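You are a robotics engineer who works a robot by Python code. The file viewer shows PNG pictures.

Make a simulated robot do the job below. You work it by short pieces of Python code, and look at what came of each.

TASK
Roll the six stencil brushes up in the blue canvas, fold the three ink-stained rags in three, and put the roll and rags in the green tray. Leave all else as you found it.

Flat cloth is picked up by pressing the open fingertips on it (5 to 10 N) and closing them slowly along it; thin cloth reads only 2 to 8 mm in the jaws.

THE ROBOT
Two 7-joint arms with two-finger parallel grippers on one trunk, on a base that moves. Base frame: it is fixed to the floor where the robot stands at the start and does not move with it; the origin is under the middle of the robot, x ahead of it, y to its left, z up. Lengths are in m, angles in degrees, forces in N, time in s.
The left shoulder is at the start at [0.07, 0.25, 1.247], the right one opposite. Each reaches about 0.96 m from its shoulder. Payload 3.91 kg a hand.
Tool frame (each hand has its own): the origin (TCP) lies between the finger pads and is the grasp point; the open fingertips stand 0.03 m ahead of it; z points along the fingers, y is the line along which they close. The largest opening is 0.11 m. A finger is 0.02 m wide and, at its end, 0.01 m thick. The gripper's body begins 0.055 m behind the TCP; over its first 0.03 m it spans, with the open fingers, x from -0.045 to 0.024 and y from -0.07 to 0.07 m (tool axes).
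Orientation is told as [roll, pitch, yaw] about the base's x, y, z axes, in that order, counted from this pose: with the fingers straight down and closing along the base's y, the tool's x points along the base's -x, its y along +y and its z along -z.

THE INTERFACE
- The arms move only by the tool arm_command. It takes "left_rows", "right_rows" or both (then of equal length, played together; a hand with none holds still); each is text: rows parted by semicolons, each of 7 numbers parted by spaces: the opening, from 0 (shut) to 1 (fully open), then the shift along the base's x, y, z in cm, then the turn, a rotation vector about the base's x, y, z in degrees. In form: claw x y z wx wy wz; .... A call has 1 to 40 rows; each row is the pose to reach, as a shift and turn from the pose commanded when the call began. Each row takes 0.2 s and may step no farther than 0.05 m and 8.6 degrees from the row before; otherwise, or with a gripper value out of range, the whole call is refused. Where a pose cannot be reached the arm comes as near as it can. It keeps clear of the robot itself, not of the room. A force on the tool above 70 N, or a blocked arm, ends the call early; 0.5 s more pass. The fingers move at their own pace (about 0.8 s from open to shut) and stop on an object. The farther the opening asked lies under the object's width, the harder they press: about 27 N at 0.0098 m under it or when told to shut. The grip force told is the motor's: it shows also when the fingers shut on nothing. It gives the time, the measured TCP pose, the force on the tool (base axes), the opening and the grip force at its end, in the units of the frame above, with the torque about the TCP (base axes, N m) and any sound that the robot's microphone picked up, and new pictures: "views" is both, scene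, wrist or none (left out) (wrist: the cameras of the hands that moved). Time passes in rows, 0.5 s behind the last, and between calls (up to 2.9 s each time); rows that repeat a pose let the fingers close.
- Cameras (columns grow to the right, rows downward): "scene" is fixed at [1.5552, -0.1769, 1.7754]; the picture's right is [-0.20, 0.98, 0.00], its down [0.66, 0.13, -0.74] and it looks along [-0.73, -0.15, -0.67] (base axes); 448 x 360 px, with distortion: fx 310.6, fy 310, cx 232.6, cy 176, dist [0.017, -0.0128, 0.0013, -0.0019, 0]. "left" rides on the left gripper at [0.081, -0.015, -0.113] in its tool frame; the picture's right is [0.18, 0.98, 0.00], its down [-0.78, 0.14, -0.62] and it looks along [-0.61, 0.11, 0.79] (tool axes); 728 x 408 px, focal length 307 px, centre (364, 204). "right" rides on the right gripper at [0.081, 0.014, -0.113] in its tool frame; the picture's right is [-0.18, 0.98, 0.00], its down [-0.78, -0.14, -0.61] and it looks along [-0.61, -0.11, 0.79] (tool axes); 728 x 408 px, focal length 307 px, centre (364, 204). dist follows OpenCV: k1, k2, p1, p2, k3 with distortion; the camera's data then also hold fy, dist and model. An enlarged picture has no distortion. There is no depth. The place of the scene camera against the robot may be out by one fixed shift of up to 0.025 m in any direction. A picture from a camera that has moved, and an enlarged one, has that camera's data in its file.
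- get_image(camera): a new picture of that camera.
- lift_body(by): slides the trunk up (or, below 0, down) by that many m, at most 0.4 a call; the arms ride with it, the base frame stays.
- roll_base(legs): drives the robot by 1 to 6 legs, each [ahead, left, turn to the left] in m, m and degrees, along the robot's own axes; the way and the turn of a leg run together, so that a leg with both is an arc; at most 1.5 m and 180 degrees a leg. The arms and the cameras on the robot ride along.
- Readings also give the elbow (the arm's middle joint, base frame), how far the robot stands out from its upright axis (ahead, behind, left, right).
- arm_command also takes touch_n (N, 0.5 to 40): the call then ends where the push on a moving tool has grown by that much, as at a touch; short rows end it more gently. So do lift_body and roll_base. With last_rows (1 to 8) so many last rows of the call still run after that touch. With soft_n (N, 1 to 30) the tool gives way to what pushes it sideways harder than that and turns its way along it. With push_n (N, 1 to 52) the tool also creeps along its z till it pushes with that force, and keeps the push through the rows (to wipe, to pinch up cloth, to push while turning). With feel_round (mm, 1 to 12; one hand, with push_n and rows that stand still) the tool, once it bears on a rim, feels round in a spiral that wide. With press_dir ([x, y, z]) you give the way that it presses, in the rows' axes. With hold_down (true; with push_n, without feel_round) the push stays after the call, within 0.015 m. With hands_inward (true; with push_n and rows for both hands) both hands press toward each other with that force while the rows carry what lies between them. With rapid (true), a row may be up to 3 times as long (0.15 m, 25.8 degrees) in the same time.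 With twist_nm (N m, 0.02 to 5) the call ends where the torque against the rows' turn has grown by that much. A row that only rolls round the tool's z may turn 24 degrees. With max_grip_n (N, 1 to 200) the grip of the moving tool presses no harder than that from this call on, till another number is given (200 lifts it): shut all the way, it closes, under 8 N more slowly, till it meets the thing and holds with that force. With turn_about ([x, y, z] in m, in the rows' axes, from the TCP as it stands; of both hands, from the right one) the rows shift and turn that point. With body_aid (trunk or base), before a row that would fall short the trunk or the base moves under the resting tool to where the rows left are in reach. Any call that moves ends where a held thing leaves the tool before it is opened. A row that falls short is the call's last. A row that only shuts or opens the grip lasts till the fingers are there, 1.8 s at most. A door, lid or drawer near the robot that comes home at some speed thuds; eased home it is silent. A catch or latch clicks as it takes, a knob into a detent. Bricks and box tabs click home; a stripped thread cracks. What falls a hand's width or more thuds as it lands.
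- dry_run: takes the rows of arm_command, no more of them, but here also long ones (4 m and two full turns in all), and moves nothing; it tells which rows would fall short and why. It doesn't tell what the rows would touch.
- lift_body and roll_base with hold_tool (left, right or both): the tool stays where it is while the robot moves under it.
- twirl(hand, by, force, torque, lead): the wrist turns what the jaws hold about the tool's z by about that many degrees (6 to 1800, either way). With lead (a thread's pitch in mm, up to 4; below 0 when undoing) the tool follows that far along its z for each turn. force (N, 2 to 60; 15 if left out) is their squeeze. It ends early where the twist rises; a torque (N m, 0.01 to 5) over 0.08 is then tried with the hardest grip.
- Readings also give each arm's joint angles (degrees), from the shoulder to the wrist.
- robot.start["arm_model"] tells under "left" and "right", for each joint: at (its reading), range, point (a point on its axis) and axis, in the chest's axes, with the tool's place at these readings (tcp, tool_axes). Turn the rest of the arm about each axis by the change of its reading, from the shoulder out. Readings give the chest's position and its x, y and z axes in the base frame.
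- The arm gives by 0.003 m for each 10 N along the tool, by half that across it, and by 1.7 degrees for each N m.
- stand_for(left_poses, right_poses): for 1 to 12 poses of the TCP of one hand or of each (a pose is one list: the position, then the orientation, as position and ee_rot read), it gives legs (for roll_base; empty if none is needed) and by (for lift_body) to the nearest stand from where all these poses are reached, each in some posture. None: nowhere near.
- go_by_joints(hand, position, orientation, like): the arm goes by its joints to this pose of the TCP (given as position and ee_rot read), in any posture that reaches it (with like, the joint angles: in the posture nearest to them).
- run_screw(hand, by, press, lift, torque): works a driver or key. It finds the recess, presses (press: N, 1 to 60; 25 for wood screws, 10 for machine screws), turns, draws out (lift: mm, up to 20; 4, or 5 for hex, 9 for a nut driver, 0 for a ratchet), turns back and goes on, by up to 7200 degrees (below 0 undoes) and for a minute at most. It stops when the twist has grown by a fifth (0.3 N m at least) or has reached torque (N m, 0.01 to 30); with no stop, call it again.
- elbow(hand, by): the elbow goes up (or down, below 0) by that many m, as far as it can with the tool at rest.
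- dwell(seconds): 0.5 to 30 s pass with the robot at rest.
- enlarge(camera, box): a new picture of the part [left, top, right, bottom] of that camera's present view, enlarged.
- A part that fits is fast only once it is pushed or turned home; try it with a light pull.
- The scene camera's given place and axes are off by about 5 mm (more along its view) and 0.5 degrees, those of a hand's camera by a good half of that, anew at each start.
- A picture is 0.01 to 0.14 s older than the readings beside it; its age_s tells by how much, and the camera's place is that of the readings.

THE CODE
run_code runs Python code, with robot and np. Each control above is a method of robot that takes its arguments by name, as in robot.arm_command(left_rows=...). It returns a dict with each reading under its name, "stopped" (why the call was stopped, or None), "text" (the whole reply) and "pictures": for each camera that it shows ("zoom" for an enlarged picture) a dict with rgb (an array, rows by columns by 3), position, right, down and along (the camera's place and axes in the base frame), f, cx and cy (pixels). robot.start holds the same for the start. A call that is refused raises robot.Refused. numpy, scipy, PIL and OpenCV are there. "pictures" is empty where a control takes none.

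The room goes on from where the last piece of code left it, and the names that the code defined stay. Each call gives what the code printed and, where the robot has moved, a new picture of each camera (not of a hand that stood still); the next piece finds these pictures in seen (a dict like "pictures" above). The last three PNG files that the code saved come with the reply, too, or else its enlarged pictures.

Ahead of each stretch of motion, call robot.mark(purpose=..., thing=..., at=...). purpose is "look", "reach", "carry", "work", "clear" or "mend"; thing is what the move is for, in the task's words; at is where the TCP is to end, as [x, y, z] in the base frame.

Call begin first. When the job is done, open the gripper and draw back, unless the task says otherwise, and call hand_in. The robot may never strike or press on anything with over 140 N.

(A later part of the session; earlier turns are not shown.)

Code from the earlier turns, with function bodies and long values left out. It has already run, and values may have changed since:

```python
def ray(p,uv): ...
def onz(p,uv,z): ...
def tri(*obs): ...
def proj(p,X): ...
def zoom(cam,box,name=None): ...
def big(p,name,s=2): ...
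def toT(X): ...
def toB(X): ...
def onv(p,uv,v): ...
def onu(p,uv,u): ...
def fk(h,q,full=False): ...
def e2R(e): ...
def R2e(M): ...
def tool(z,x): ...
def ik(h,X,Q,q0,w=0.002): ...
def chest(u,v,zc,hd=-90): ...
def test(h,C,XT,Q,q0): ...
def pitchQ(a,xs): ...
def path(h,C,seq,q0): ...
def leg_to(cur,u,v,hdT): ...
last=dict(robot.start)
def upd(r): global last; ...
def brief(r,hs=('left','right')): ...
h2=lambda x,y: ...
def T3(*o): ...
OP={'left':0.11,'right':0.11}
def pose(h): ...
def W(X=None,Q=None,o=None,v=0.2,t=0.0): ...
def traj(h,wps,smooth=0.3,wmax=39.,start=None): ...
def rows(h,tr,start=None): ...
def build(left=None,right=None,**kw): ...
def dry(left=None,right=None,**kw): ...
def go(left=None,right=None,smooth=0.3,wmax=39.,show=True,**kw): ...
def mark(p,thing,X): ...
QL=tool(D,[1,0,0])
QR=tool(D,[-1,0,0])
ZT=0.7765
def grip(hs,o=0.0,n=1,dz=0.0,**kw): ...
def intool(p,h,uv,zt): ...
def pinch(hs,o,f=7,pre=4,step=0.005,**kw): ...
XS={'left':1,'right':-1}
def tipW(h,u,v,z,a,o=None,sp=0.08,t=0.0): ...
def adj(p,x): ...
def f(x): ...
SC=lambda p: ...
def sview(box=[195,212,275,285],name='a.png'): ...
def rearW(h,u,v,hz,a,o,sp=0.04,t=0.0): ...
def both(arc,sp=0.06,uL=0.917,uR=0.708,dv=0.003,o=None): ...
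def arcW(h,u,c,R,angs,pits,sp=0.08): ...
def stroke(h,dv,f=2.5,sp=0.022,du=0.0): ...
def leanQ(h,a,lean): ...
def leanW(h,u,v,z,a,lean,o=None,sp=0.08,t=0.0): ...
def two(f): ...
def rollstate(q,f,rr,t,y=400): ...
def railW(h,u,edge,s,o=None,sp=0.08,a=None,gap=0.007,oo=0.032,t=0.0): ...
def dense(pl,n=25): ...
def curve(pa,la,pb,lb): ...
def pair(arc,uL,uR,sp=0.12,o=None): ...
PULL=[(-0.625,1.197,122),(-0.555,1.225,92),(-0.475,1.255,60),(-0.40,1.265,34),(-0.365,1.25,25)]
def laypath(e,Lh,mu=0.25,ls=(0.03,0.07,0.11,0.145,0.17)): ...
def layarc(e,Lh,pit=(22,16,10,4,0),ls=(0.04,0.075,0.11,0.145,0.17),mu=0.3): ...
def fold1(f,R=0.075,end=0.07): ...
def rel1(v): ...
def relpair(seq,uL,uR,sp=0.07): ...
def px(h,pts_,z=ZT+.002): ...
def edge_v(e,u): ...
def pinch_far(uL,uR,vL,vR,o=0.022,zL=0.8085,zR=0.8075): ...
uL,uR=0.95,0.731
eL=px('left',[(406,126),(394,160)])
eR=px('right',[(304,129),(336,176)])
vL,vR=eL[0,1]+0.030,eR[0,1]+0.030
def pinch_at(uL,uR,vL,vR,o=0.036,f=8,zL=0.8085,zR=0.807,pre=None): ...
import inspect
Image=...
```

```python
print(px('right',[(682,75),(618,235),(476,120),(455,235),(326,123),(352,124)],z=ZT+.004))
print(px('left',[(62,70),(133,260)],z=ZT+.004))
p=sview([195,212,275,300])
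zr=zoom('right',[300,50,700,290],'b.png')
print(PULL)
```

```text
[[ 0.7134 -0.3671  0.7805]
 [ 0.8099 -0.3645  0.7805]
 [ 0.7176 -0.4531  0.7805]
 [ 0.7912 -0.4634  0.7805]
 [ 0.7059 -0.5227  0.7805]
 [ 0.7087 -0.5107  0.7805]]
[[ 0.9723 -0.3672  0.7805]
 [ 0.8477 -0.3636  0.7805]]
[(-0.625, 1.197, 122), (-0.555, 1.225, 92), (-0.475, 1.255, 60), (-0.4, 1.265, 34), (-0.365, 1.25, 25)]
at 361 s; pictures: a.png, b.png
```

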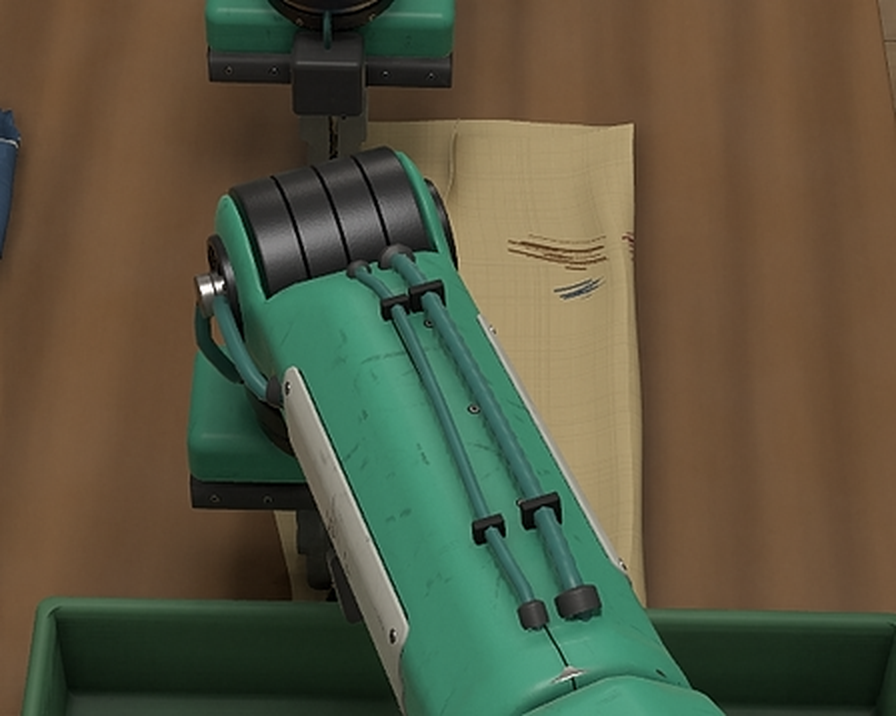

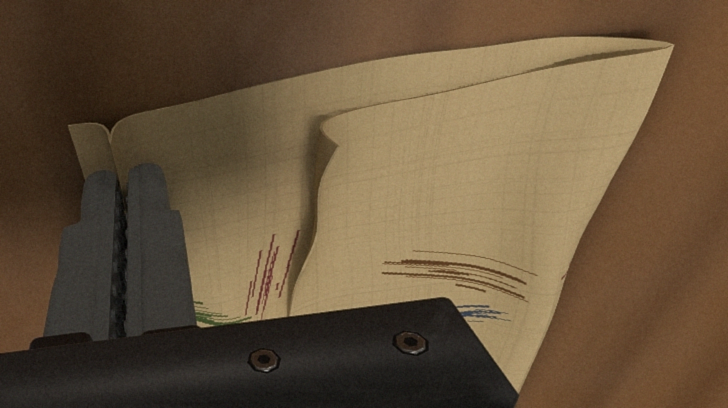

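```python
def fold2(h,u,v0,fn,Ltot=0.196,pe=45,w=0.099):
    f=fn-w; R=f-v0   # radius from the fold line to the tips
    ve=f+R-0.001
    return [tipW(h,u,v0+0.004,0.795,3,sp=0.05),tipW(h,u,f-R*0.55,0.78+R*0.88,13,sp=0.06),tipW(h,u,f,0.78+R*1.05,24,sp=0.06),tipW(h,u,f+R*0.6,0.78+R*0.82,36,sp=0.06),tipW(h,u,ve,0.796,pe,sp=0.05)]
L=fold2('left',0.950,-0.503,-0.366);R=fold2('right',0.731,-0.510,-0.366)
dry(L,R)
```

```text
15 rows: every row is in reach
at 361 s; pictures: scene
```

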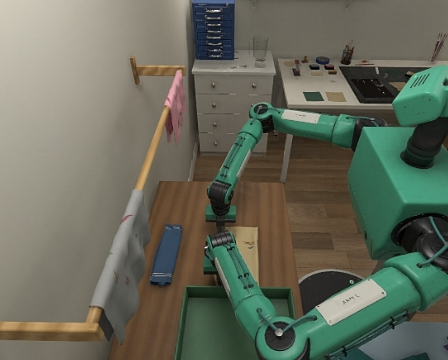

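```python
print(pose('left')[0],pose('right')[0],OP)
mark('work','ink-stained rag (yellow)',[0.84,-0.405,0.817])
L=fold2('left',0.950,-0.503,-0.366);R=fold2('right',0.731,-0.510,-0.366)
go(L,R)
p=sview([195,212,275,300])
```

```text
[ 0.95   -0.5031  0.8081] [ 0.731  -0.5102  0.8058] {'left': 0, 'right': 0}
t 364.8 stopped: None []
  left [ 0.9504 -0.4068  0.8137] rot [44.7, 0.5, -169.2] F [ 0.2 -0.4  0.2] open 0.0015 grip 15.7 q [  78.   30. -118.  128.   17.  -88.   24.]
  right [ 0.7308 -0.3991  0.8133] rot [-45.2, 0.1, 11.2] F [-0.4 -0.4  0.8] open 0.0023 grip 15.9 q [  76.   36. -117.  131.   13.  -86.   21.]
at 365 s; pictures: scene, right, left, a.png
```

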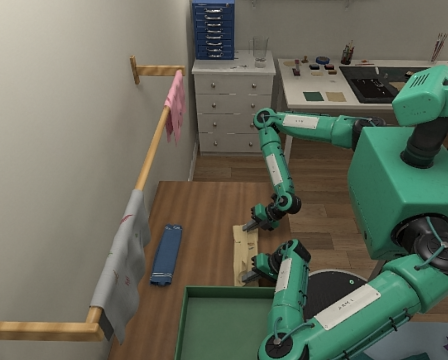

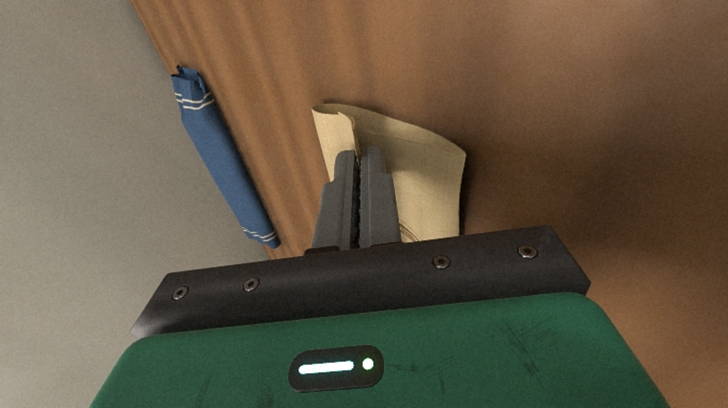

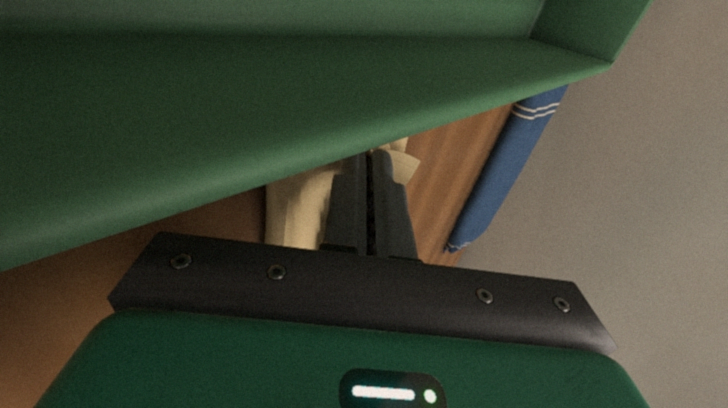

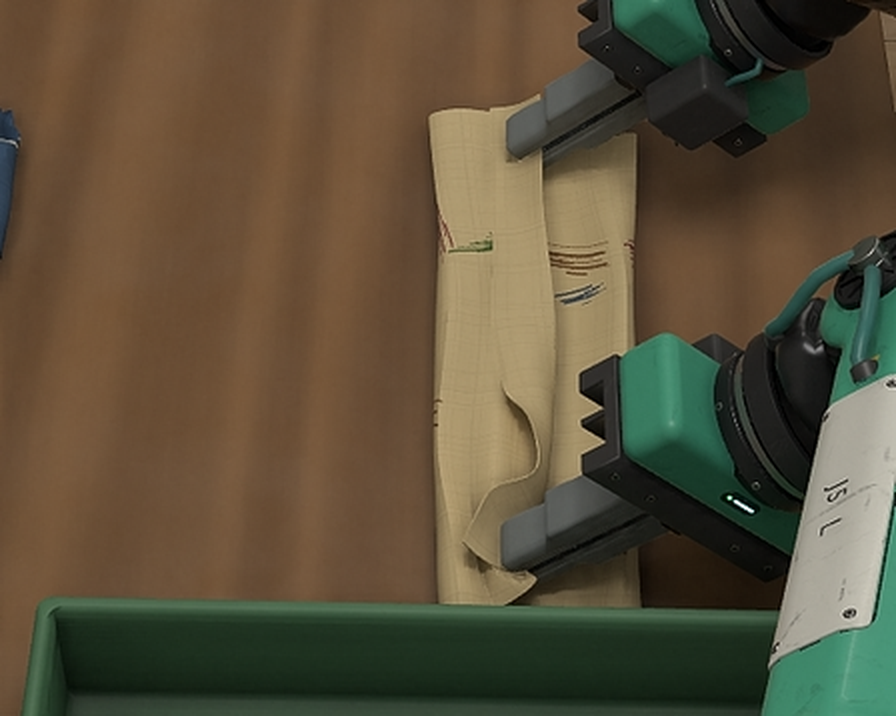

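```python
for q in [(430,112),(437,400),(440,595),(636,133),(636,350),(640,600)]:
    print(q,toT(onz(p,h2(*q),ZT+0.008)))
p2=sview([228,220,268,290])
zr=zoom('right',[280,80,480,250],'b.png')
```

```text
(430, 112) [ 0.7058 -0.4663  0.7845]
(437, 400) [ 0.8689 -0.4613  0.7845]
(440, 595) [ 0.9625 -0.4591  0.7845]
(636, 133) [ 0.7172 -0.3652  0.7845]
(636, 350) [ 0.8415 -0.3712  0.7845]
(640, 600) [ 0.9635 -0.3755  0.7845]
at 365 s; pictures: a.png, b.png
```

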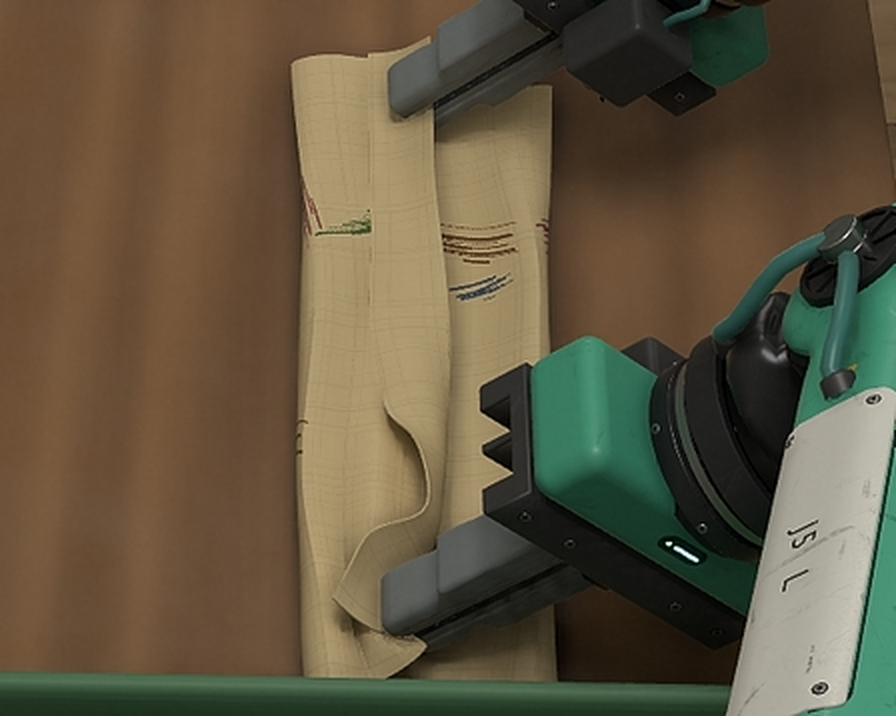

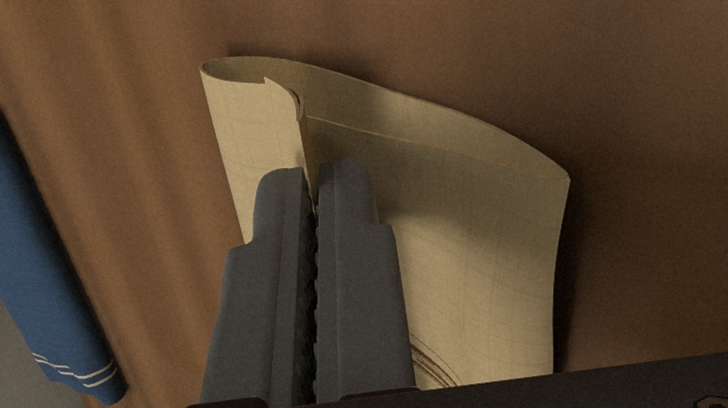

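```python
mark('clear','ink-stained rag (yellow)',[0.84,-0.415,0.832])
def shiftW(h,dv,dz,o=None,t=0.0,v=0.05,Q=None):
    X,Q0=pose(h);return W(X+[0,dv,dz],Q if Q is not None else pitchQ(45,XS[h]),o,v=v,t=t)
o=0.046
go([shiftW('left',-o/2*0.707+0.004,o/2*0.707+0.001,o,t=0.8)],[shiftW('right',-o/2*0.707+0.004,o/2*0.707+0.001,o,t=0.8)])
p2=sview([228,220,268,290])
```

```text
t 366.4 stopped: None []
  left [ 0.9506 -0.419   0.8304] rot [45.1, -0.2, -169.2] F [ 0.4 -0.3  0.2] open 0.0456 grip 0.1 q [  80.   31. -116.  128.   19.  -87.   22.]
  right [ 0.7299 -0.4125  0.8313] rot [-45.0, 0.0, 10.8] F [-0.6  0.   0.4] open 0.046 grip 0.0 q [  79.   36. -116.  131.   17.  -86.   20.]
at 366 s; pictures: scene, right, left, a.png
```

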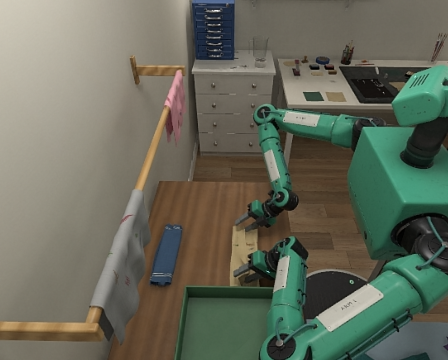

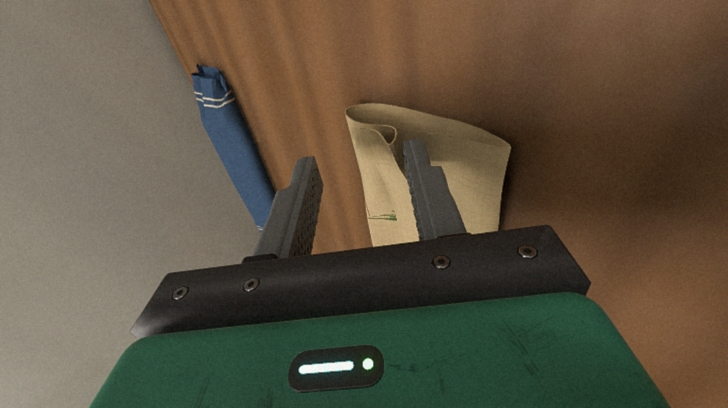

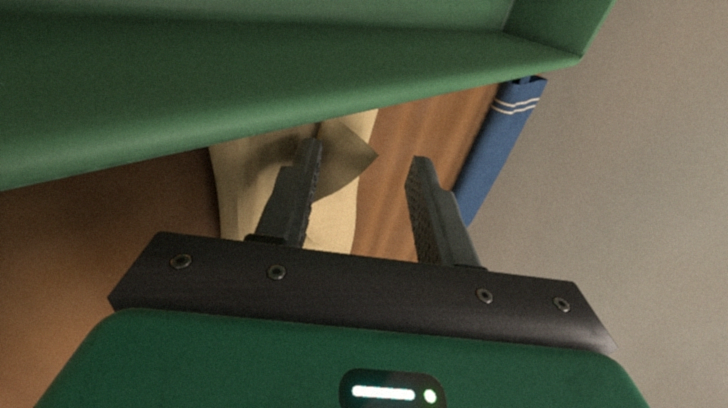

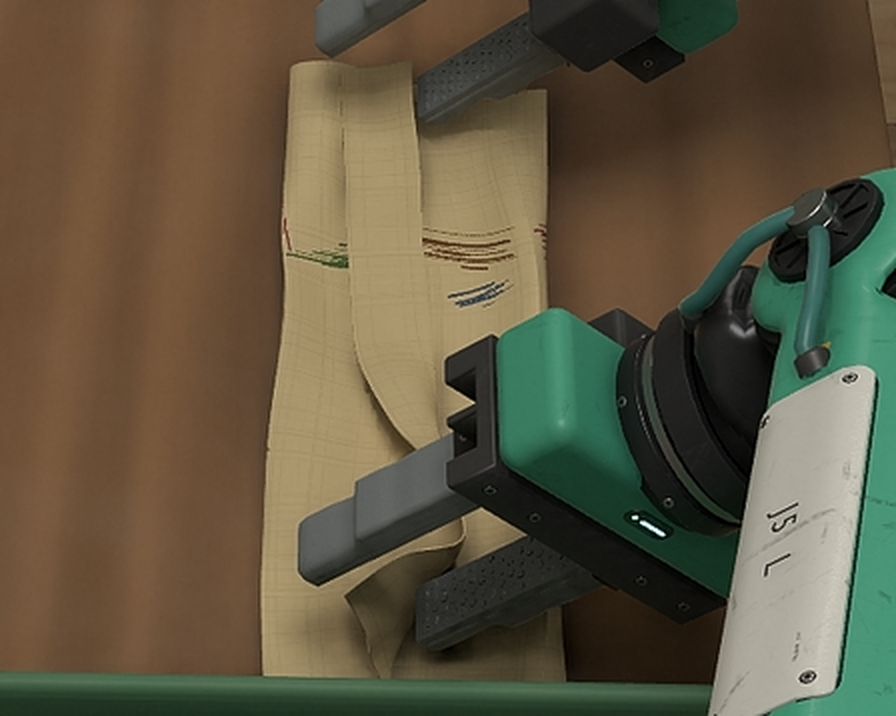

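```python
mark('clear','ink-stained rag (yellow)',[0.84,-0.375,0.835])
def relW(h,u,seq,sp=0.07): return [tipW(h,u,*a,o=o,sp=sp) for a,o in seq]
print([ (pose(h)[0]+0.03*toT(pose(h)[1][:,2])).round(4) for h in ('left','right')])
go(relW('left',0.950,[((-0.405,0.809,36),0.046),((-0.375,0.809,25),0.046)]),relW('right',0.730,[((-0.402,0.809,36),0.046),((-0.375,0.809,25),0.046)]))
p2=sview([228,220,268,290])
```

```text
[array([ 0.9506, -0.4402,  0.8092]), array([ 0.7299, -0.4337,  0.8101])]
t 368.0 stopped: None []
  left [ 0.9501 -0.3621  0.837 ] rot [25.2, 0.0, -169.1] F [ 0.3  0.  -0.1] open 0.0456 grip 0.0 q [  83.   32. -111.  132.   43.  -84.   19.]
  right [ 0.7305 -0.3613  0.8363] rot [-24.8, -0.3, 10.8] F [-0.8 -0.   0.6] open 0.046 grip 0.1 q [  81.   38. -110.  134.   42.  -82.   14.]
at 368 s; pictures: scene, right, left, a.png
```

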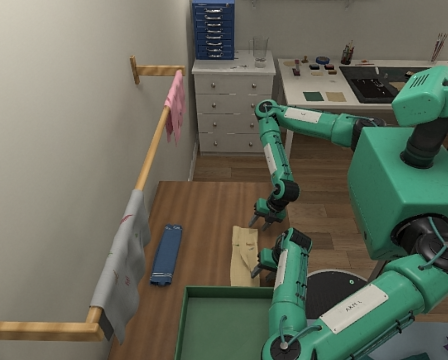

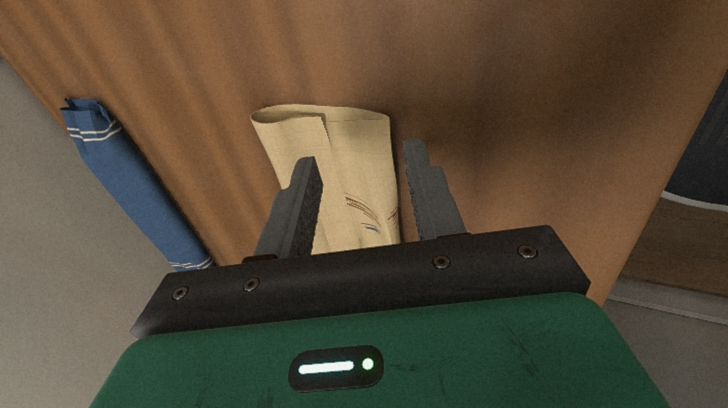

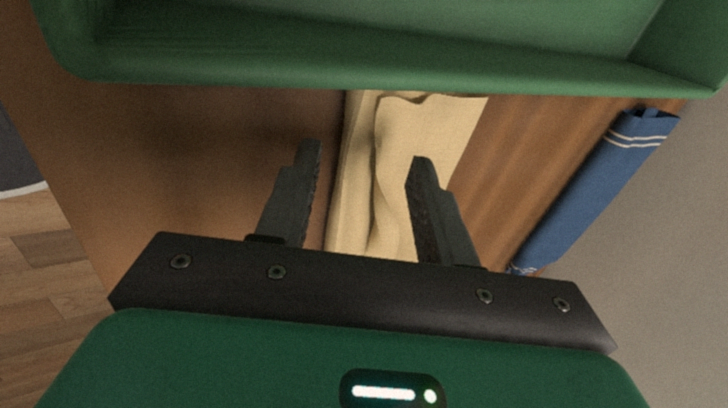

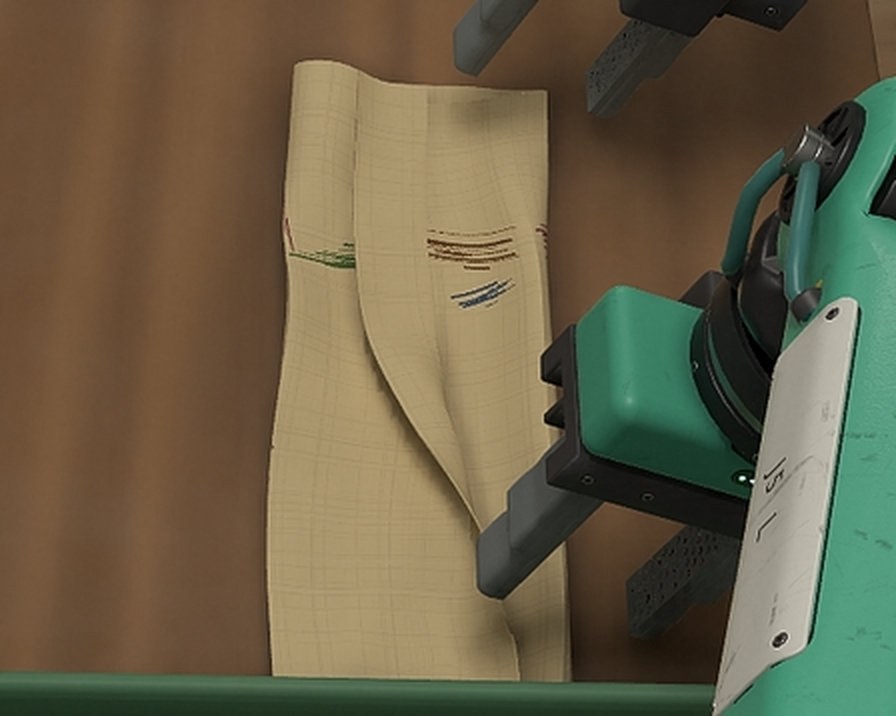

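```python
zr=zoom('right',[230,80,430,280],'b.png');zl=zoom('left',[310,80,510,280],'c.png')
for q,z in [((357,80),.792),((357,270),.792),((372,350),.797),((400,400),.805),((435,450),.81),((470,500),.805),((515,640),.787),((428,90),.786),((428,270),.786),((440,370),.786),((293,65),.787),((286,260),.785),((272,450),.783),((272,670),.783),((547,92),.782),((547,300),.782),((570,640),.782)]:
    print(q,toT(onz(p2,h2(*q),z)))
Image.fromarray(np.hstack([zr['rgb'],zl['rgb']])).resize((1600,800),Image.LANCZOS).save('b.png');print(zr['rgb'].shape)
```

```text
(357, 80) [ 0.722  -0.4411  0.792 ]
(357, 270) [ 0.8101 -0.4414  0.792 ]
(372, 350) [ 0.8477 -0.4362  0.797 ]
(400, 400) [ 0.8734 -0.4268  0.805 ]
(435, 450) [ 0.8963 -0.4152  0.81  ]
(470, 500) [ 0.9123 -0.4035  0.805 ]
(515, 640) [ 0.9536 -0.3889  0.787 ]
(428, 90) [ 0.7217 -0.4134  0.786 ]
(428, 270) [ 0.8054 -0.415   0.786 ]
(440, 370) [ 0.8483 -0.4116  0.786 ]
(293, 65) [ 0.711 -0.466  0.787]
(286, 260) [ 0.8011 -0.4675  0.785 ]
(272, 450) [ 0.88   -0.4714  0.783 ]
(272, 670) [ 0.9635 -0.47    0.783 ]
(547, 92) [ 0.7187 -0.3668  0.782 ]
(547, 300) [ 0.8151 -0.3713  0.782 ]
(570, 640) [ 0.9506 -0.3701  0.782 ]
(408, 728, 3)
at 368 s; pictures: c.png, b.png
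```

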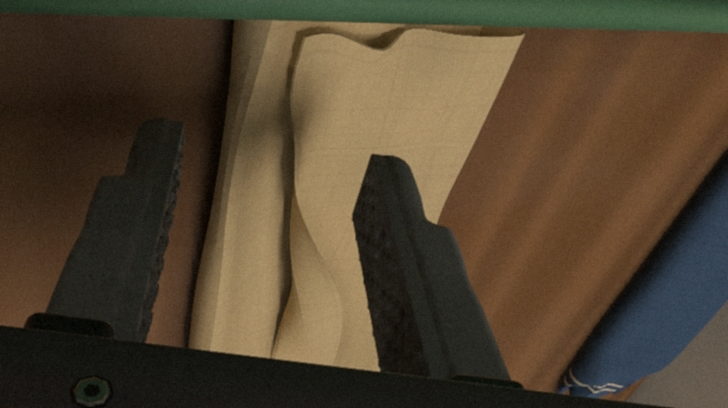

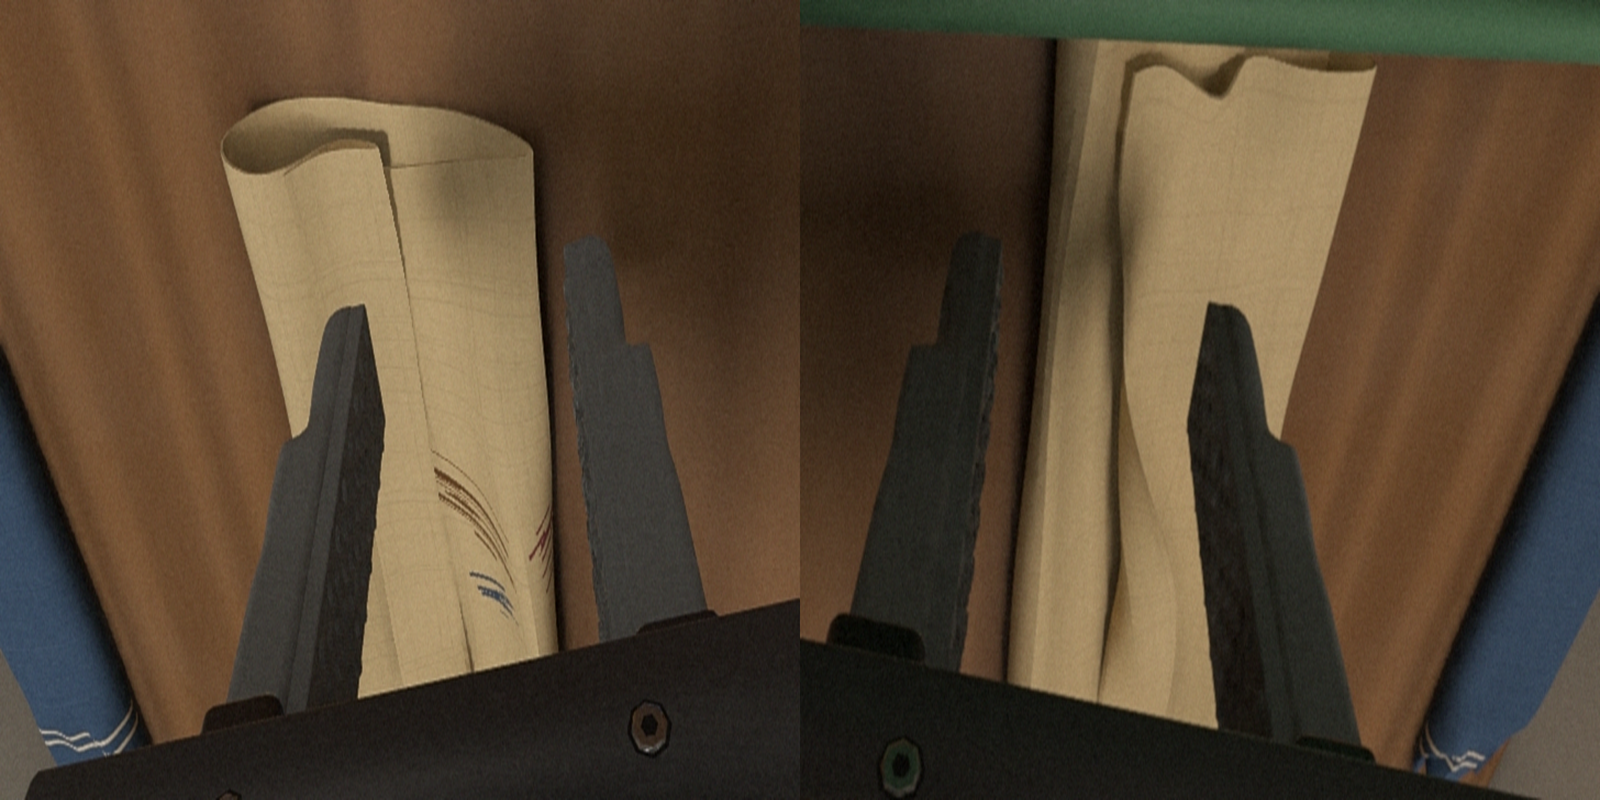

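```python
hem=[h2(*q) for q in [(515,640),(500,590),(483,540),(470,500),(452,470),(435,450),(415,422),(400,400),(383,372),(372,350),(362,315),(357,270)]]
print(curve(zl,[(296,150),(296,190),(305,225),(320,255),(335,285),(342,320),(338,355)],p2,hem).round(4))
# right end profile
print(toT(tri((zr,(208,85)),(p2,h2(293,65)))[0]))
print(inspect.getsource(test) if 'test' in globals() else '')
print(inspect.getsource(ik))
```

```text
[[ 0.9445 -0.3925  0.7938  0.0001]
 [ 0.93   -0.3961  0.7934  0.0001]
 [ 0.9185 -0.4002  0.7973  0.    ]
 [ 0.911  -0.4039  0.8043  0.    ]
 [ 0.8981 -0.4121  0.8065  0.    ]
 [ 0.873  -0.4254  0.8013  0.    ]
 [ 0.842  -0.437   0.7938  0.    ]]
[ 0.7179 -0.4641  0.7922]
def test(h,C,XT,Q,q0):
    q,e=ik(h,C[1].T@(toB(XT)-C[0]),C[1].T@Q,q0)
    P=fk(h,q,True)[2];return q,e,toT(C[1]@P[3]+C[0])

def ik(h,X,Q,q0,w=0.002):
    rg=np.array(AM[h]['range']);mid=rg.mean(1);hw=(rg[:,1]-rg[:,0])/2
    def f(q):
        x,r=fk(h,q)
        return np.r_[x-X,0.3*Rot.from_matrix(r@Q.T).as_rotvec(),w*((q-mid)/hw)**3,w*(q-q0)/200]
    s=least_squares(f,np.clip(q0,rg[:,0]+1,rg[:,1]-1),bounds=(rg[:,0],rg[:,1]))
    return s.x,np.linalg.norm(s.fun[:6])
at 368 s; pictures: none, as the robot has not moved
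```

```python
def dryw(L=None,R=None):
    kw={}
    for h,w in (('left',L),('right',R)):
        if w: kw[h+'_rows']=rows(h,[(np.array(a['X'],float),a['Q'] if a['Q'] is not None else pose(h)[1],0.0) for a in w])
    try:
        r=robot.dry_run(**kw);print(r['text'])
    except Exception as e: print('refused',e)
up=[(-0.45,0.93,45),(-0.52,1.03,95),(-0.62,1.125,138),(-0.66,1.17,138)]
uL,uR=0.673,0.467
dryw(*pair(up+PULL[:2],uL,uR))
for e,pe in ((-0.505,45),(-0.665,20)):
    f=e+0.194
    seq=[(e-0.06,1.066,25 if e>-0.6 else 45)]+layarc(e,0.271)+[(a,b,c*pe/45) for a,b,c in fold1(f)]+[(e+0.03,0.78,0),(e+0.08,0.796,45)]
    print(e);dryw(*pair(seq,uL,uR))
print(layarc(-0.505,0.271))
```

```text
every row is in reach
-0.505
every row is in reach
-0.665
left hand would fall short: row 14 (row 14: joint 2 at its end (1 is at the shoulder); short by 0.086 m and 19.0 degrees; another posture of the arm reaches the last pose; with body_aid the robot looks for a place from which the rows are in reach)
[(-0.55, 1.0494999999999999, 25), (-0.485, 1.0254999999999999, 25), (np.float64(-0.42118401348465834), np.float64(0.9958114783144147), 22), (np.float64(-0.3656269398934896), np.float64(0.9512872271587799), 16), (np.float64(-0.3194832838381982), np.float64(0.9078471934655411), 10), (np.float64(-0.2823431259100423), np.float64(0.8662975993782334), 4), (np.float64(-0.2618235661978169), np.float64(0.8386459234793724), 0)]
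at 368 s; pictures: scene
```

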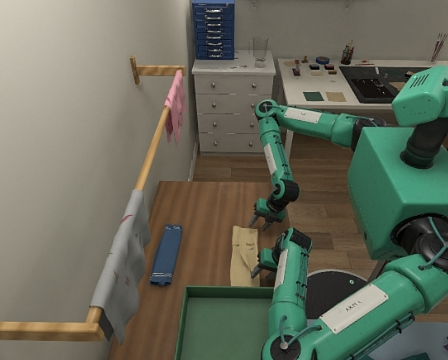

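```python
for e in (-0.665,-0.645):
  for uL,uR in ((0.673,0.467),):
    f=e+0.194
    seq=[(-0.45,0.9,25),(-0.55,1.0,40),(e-0.06,1.066,45)]+layarc(e,0.271)+[(a,b,c*20/45) for a,b,c in fold1(f)]+[(f-0.1,0.795,-15),(f-0.14,0.812,-5),(e+0.03,0.80,0),(e+0.03,0.778,0),(e+0.07,0.82,24),(e+0.11,0.796,45)]
    print(e,len(seq));dryw(*pair(seq,uL,uR))
print(last['chest_position'] if 'chest_position' in last else [k for k in last])
```

```text
-0.665 21
left hand would fall short: row 16, 17, 18, 19 (row 16: joint 2 at its end (1 is at the shoulder); short by 0.029 m and 5.0 degrees; the last pose is in reach with the trunk moved by -0.05 m; with body_aid the robot looks for a place from which the rows are in reach)
-0.645 21
every row is in reach
['stopped', 'text', 'time', 'left_position', 'left_ee_rot', 'left_force', 'left_torque', 'left_opening', 'left_gripper_force', 'left_joint angles', 'left_elbow', 'right_position', 'right_ee_rot', 'right_force', 'right_torque', 'right_opening', 'right_gripper_force', 'right_joint angles', 'right_elbow', 'trunk travel left (down, up)', 'robot x, y, heading', 'stands out', 'chest position', 'chest axes', 'pictures', 'arm_model', 'cut short', "left joints allow a turn about the tool's z of", "right joints allow a turn about the tool's z of", 'stopped in row 12 (left hand)', 'left_mean force', 'right_mean force', 'stopped in row 6 (right hand)', 'stopped in row 7 (left hand)', 'stopped in row 7 (right hand)', 'stopped in row 4 (left hand)', 'stopped in row 9 (right hand)', 'stopped in row 10 (right hand)']
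at 368 s; pictures: scene
```

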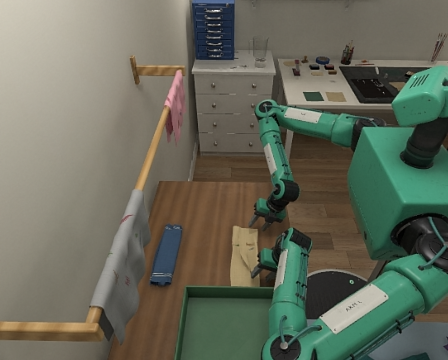

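```python
mark('work','ink-stained rag (yellow)',[0.695,-0.412,0.82])
Lw=[tipW('left',0.935,-0.41,0.820,12,o=0.015,sp=0.08),tipW('left',0.915,-0.432,0.806,3,o=0.0,sp=0.06),tipW('left',0.903,-0.431,0.7905,0,sp=0.04),
    tipW('left',0.87,-0.423,0.7895,0,sp=0.05),tipW('left',0.82,-0.417,0.789,0,sp=0.06),tipW('left',0.715,-0.412,0.789,0,sp=0.07),tipW('left',0.69,-0.41,0.80,3,sp=0.07)]
Rw=[tipW('right',0.68,-0.39,0.84,30,o=0.04,sp=0.08),tipW('right',0.50,-0.45,0.93,55,o=0.032,sp=0.09),tipW('right',0.467,-0.48,0.98,70,o=0.032,sp=0.07)]
go(Lw,Rw,max_grip_n=20)
p2=sview([228,220,268,290])
```

```text
t 374.4 stopped: None []
  left [ 0.6906 -0.4089  0.8295] rot [3.0, 0.0, -169.4] F [ 0.8  0.  -0.6] open 0.0 grip 0.0 q [  81.   -4. -100.   87.   78.  -80.    3.]
  right [ 0.467  -0.4525  0.9894] rot [-70.0, 0.2, 10.5] F [-1.1 -0.4  0.6] open 0.0312 grip 0.0 q [  89.   88. -110.  137.   -1.  -49.    1.]
at 375 s; pictures: scene, right, left, a.png
```

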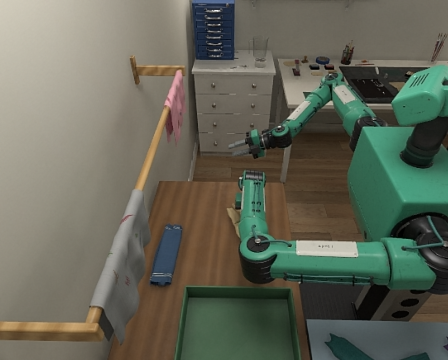

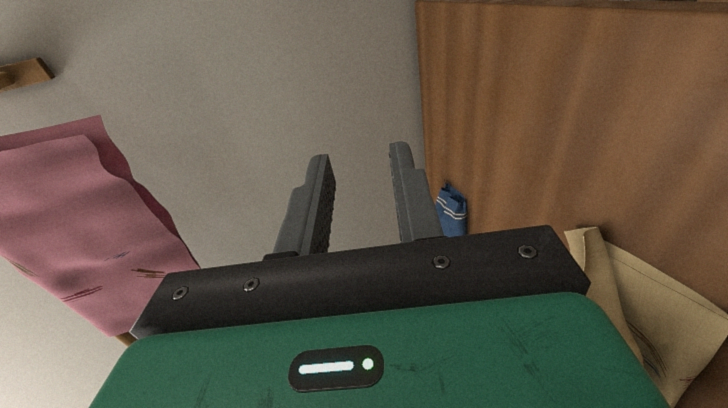

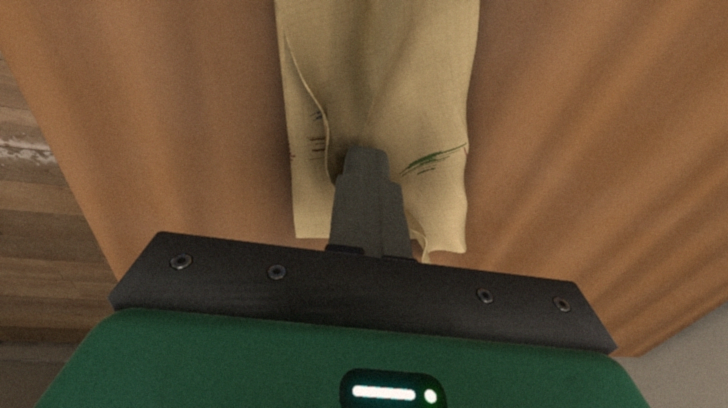

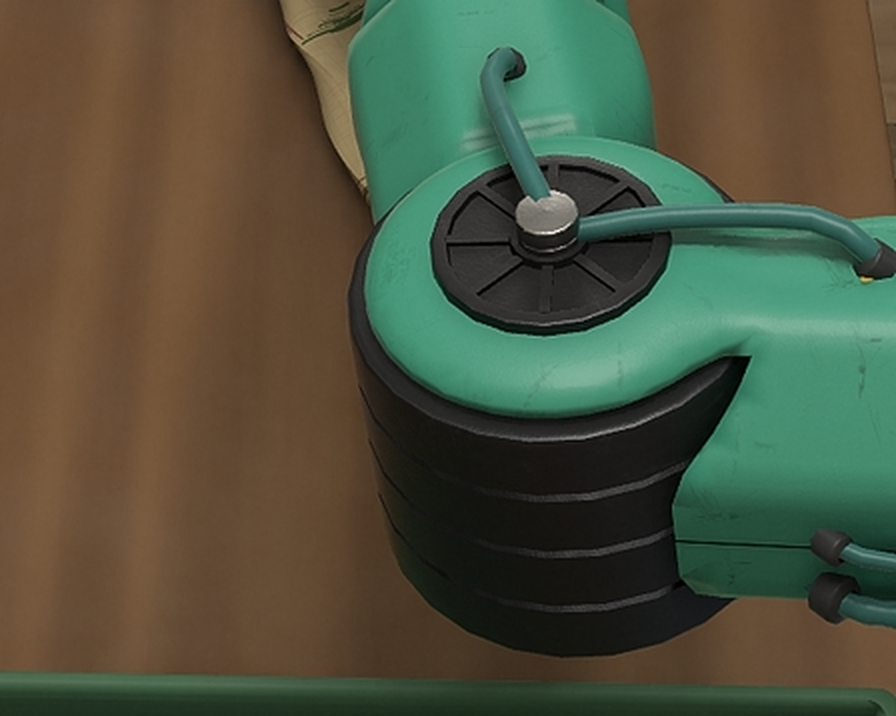

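```python
print(px('left',[(296,237),(274,0),(479,0),(467,252),(430,262),(466,145)],z=ZT+.006))
print(px('right',[(564,231),(600,227),(727,308)],z=ZT+.006))
zl=zoom('left',[230,0,530,290],'c.png');zr=zoom('right',[540,200,728,408],'b.png')
p=sview([195,180,275,290])
```

```text
[[ 0.6122 -0.3758  0.7825]
 [ 0.753  -0.361   0.7825]
 [ 0.7682 -0.449   0.7825]
 [ 0.6121 -0.5065  0.7825]
 [ 0.5974 -0.481   0.7825]
 [ 0.6998 -0.4704  0.7825]]
[[ 0.6334 -0.5021  0.7825]
 [ 0.6037 -0.4719  0.7825]
 [ 0.6048 -0.3821  0.7825]]
at 375 s; pictures: c.png, b.png, a.png
```

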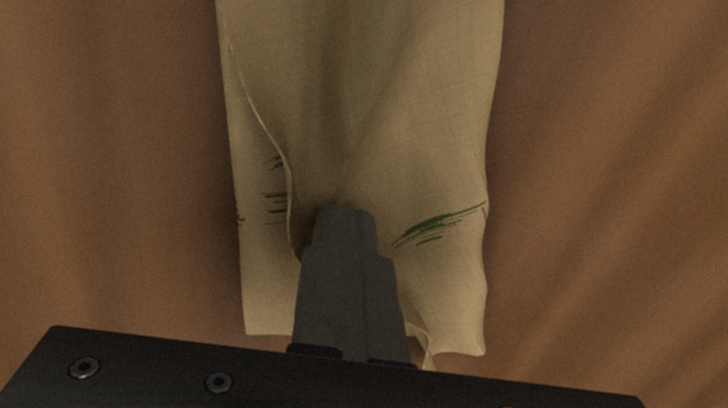

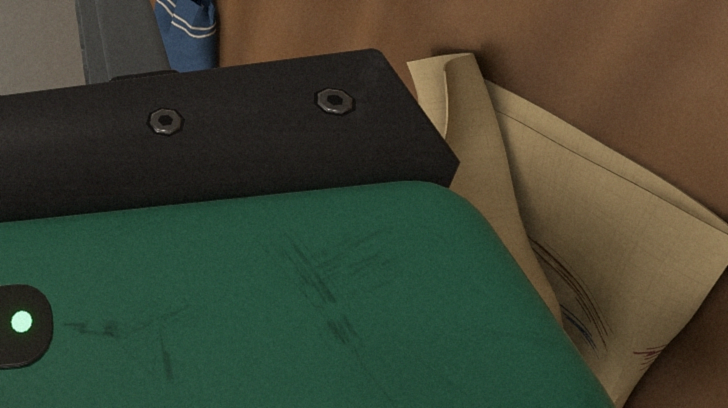

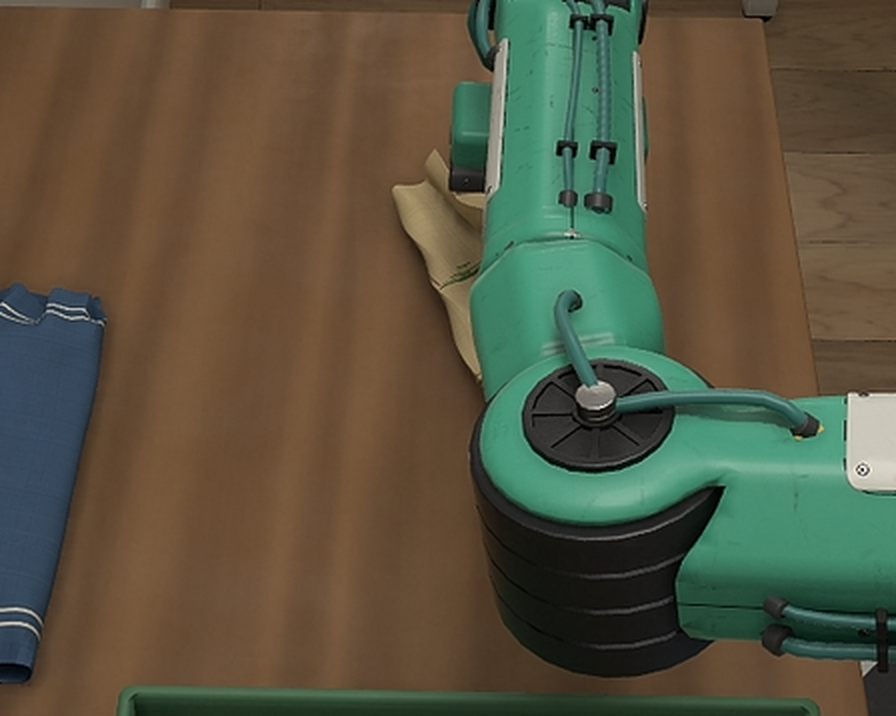

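```python
print('far fold end',T3((zr,(407,62)),(p,h2(392,186)),(zl,(484,352))))
print('crease end',T3((zr,(472,53)),(p,h2(435,150))))
print('hem corner',T3((zr,(447,62)),(p,h2(425,180))),T3((zr,(447,62)),(p,h2(425,165))))
print('near corner',T3((zr,(727,230)),(zl,(246,334))))
p3=sview([222,193,252,223]);zr2=zoom('right',[550,210,640,290],'b.png');zl2=zoom('left',[380,180,490,280],'c.png')
```

```text
far fold end (array([ 0.6232, -0.4951,  0.7934]), [0.001, 0.0016, 0.002])
crease end (array([ 0.5922, -0.4663,  0.7964]), [0.0005, 0.0005])
hem corner (array([ 0.6111, -0.4754,  0.7898]), [0.0026, 0.0026]) (array([ 0.6047, -0.4737,  0.7961]), [0.0006, 0.0006])
near corner (array([ 0.6115, -0.3775,  0.7824]), [0.0016, 0.0016])
at 375 s; pictures: a.png, b.png, c.png
```

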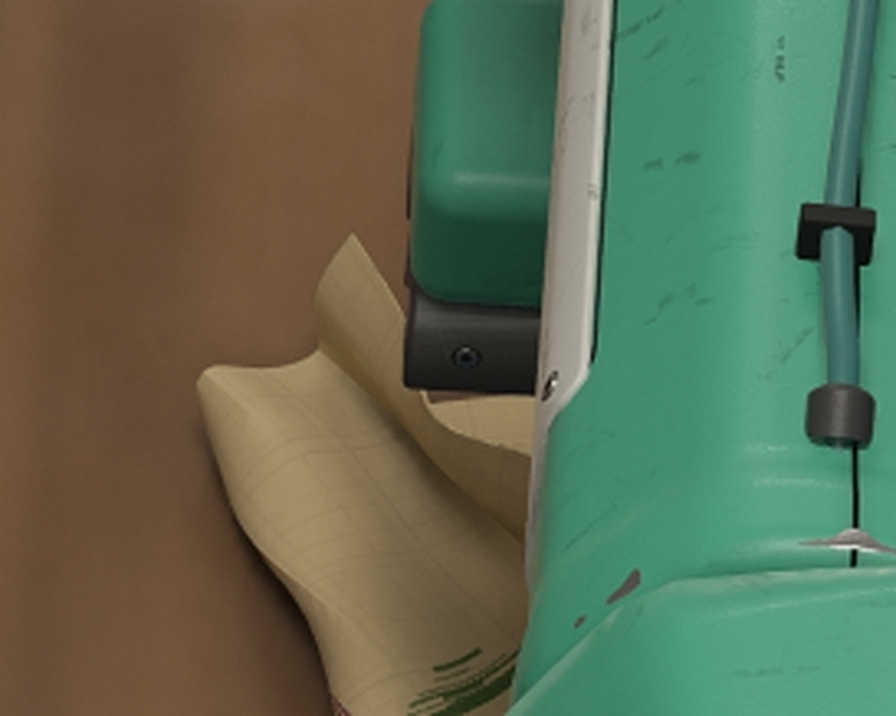

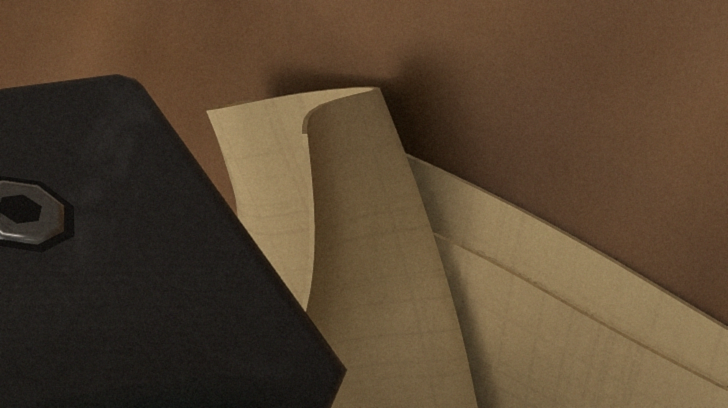

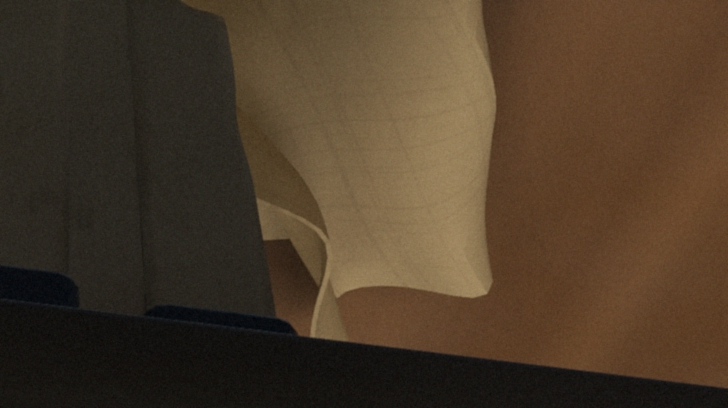

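```python
print('corner',T3((zr2,(304,134)),(p3,h2(353,235))))
print('crease',T3((zr2,(378,88)),(p3,h2(320,350)),(zl2,(338,297))))
print('far fold',T3((zr2,(208,111)),(p3,h2(203,372)),(zl2,(490,290))))
print(curve(zl2,[(258,202),(300,215),(328,245),(322,290),(313,335)],p3,[h2(*q) for q in [(353,235),(405,315),(415,360),(422,392),(440,425),(500,446),(535,455),(570,465)]]).round(4))
```

```text
corner (array([ 0.6   , -0.4674,  0.8063]), [0.0006, 0.0006])
crease (array([ 0.6067, -0.4744,  0.7822]), [0.0009, 0.0019, 0.0024])
far fold (array([ 0.6233, -0.4946,  0.7938]), [0.0011, 0.0018, 0.0024])
[[ 0.666  -0.4377  0.8234  0.    ]
 [ 0.6678 -0.4422  0.8272  0.    ]
 [ 0.6551 -0.4518  0.8187  0.    ]
 [ 0.6437 -0.455   0.8163  0.    ]
 [ 0.6334 -0.4567  0.8161  0.    ]]
at 375 s; pictures: none, as the robot has not moved
```

```python
mark('mend','ink-stained rag (yellow)',[0.61,-0.458,0.823])
Rw=[leanW('right',0.56,-0.445,0.89,28,20,o=0.034,sp=0.12),leanW('right',0.602,-0.452,0.841,15,25,o=0.034,sp=0.1),leanW('right',0.622,-0.464,0.798,15,25,sp=0.05)]
r=dry(None,Rw)
if 'every row' in r['text']:
    go(None,Rw)
    p3=sview([222,193,252,223])
```

```text
16 rows: every row is in reach
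t 378.1 stopped: None []
  right [ 0.6093 -0.4567  0.8247] rot [-16.5, -24.2, 17.8] F [-0.4 -0.2  0.4] open 0.0342 grip 0.1 q [  89.   62. -116.  115.   81.  -37.  -39.]
at 378 s; pictures: scene, right, a.png
```

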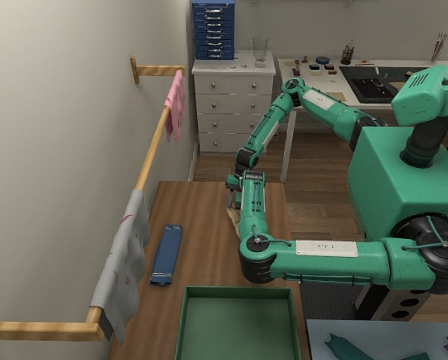

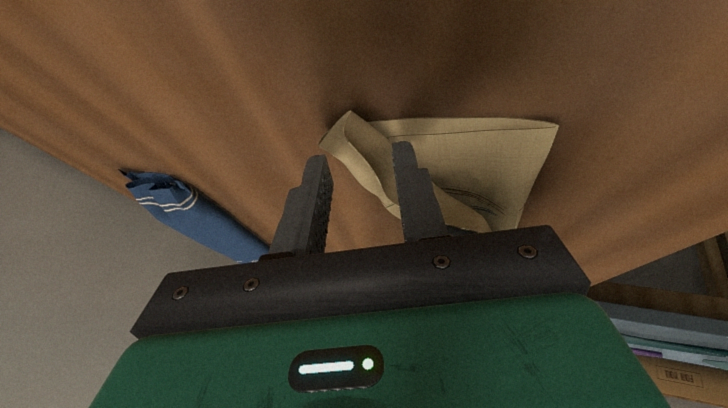

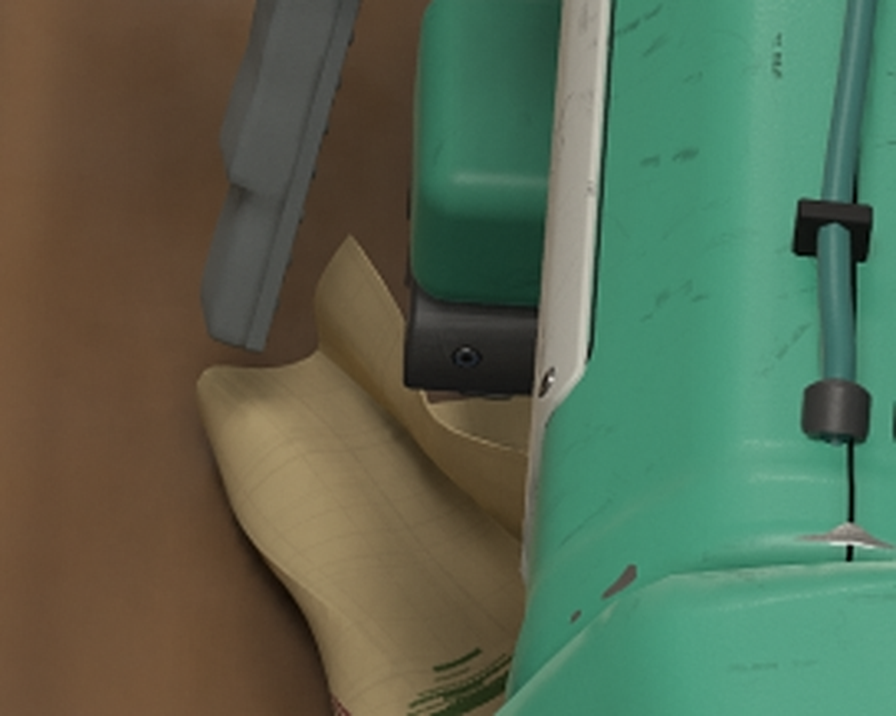

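```python
mark('mend','ink-stained rag (yellow)',[0.612,-0.458,0.82])
go(None,[leanW('right',0.624,-0.465,0.7935,15,25,o=0.024,sp=0.03),W(o=0.0,t=0.6),W(t=0.3)],max_grip_n=20)
mark('clear','ink-stained rag (yellow)',[0.84,-0.39,0.86])
go([tipW('left',0.703,-0.414,0.812,2,sp=0.04),tipW('left',0.74,-0.412,0.838,0,sp=0.08),tipW('left',0.845,-0.39,0.83,0,sp=0.13)],None)
p3=sview([222,193,272,263])
```

```text
t 380.6 stopped: None []
  right [ 0.6117 -0.4585  0.8193] rot [-16.5, -24.2, 17.5] F [-0.7 -0.3  0.5] open 0.0019 grip 16.2 q [  89.   61. -116.  115.   80.  -37.  -39.]
t 383.3 stopped: None []
  left [ 0.845  -0.3899  0.8594] rot [-0.3, 0.0, -169.3] F [ 0.3  0.3 -0.3] open 0.0 grip 0.1 q [  84.   19. -100.  110.   80.  -81.    3.]
at 383 s; pictures: scene, right, left, a.png
```

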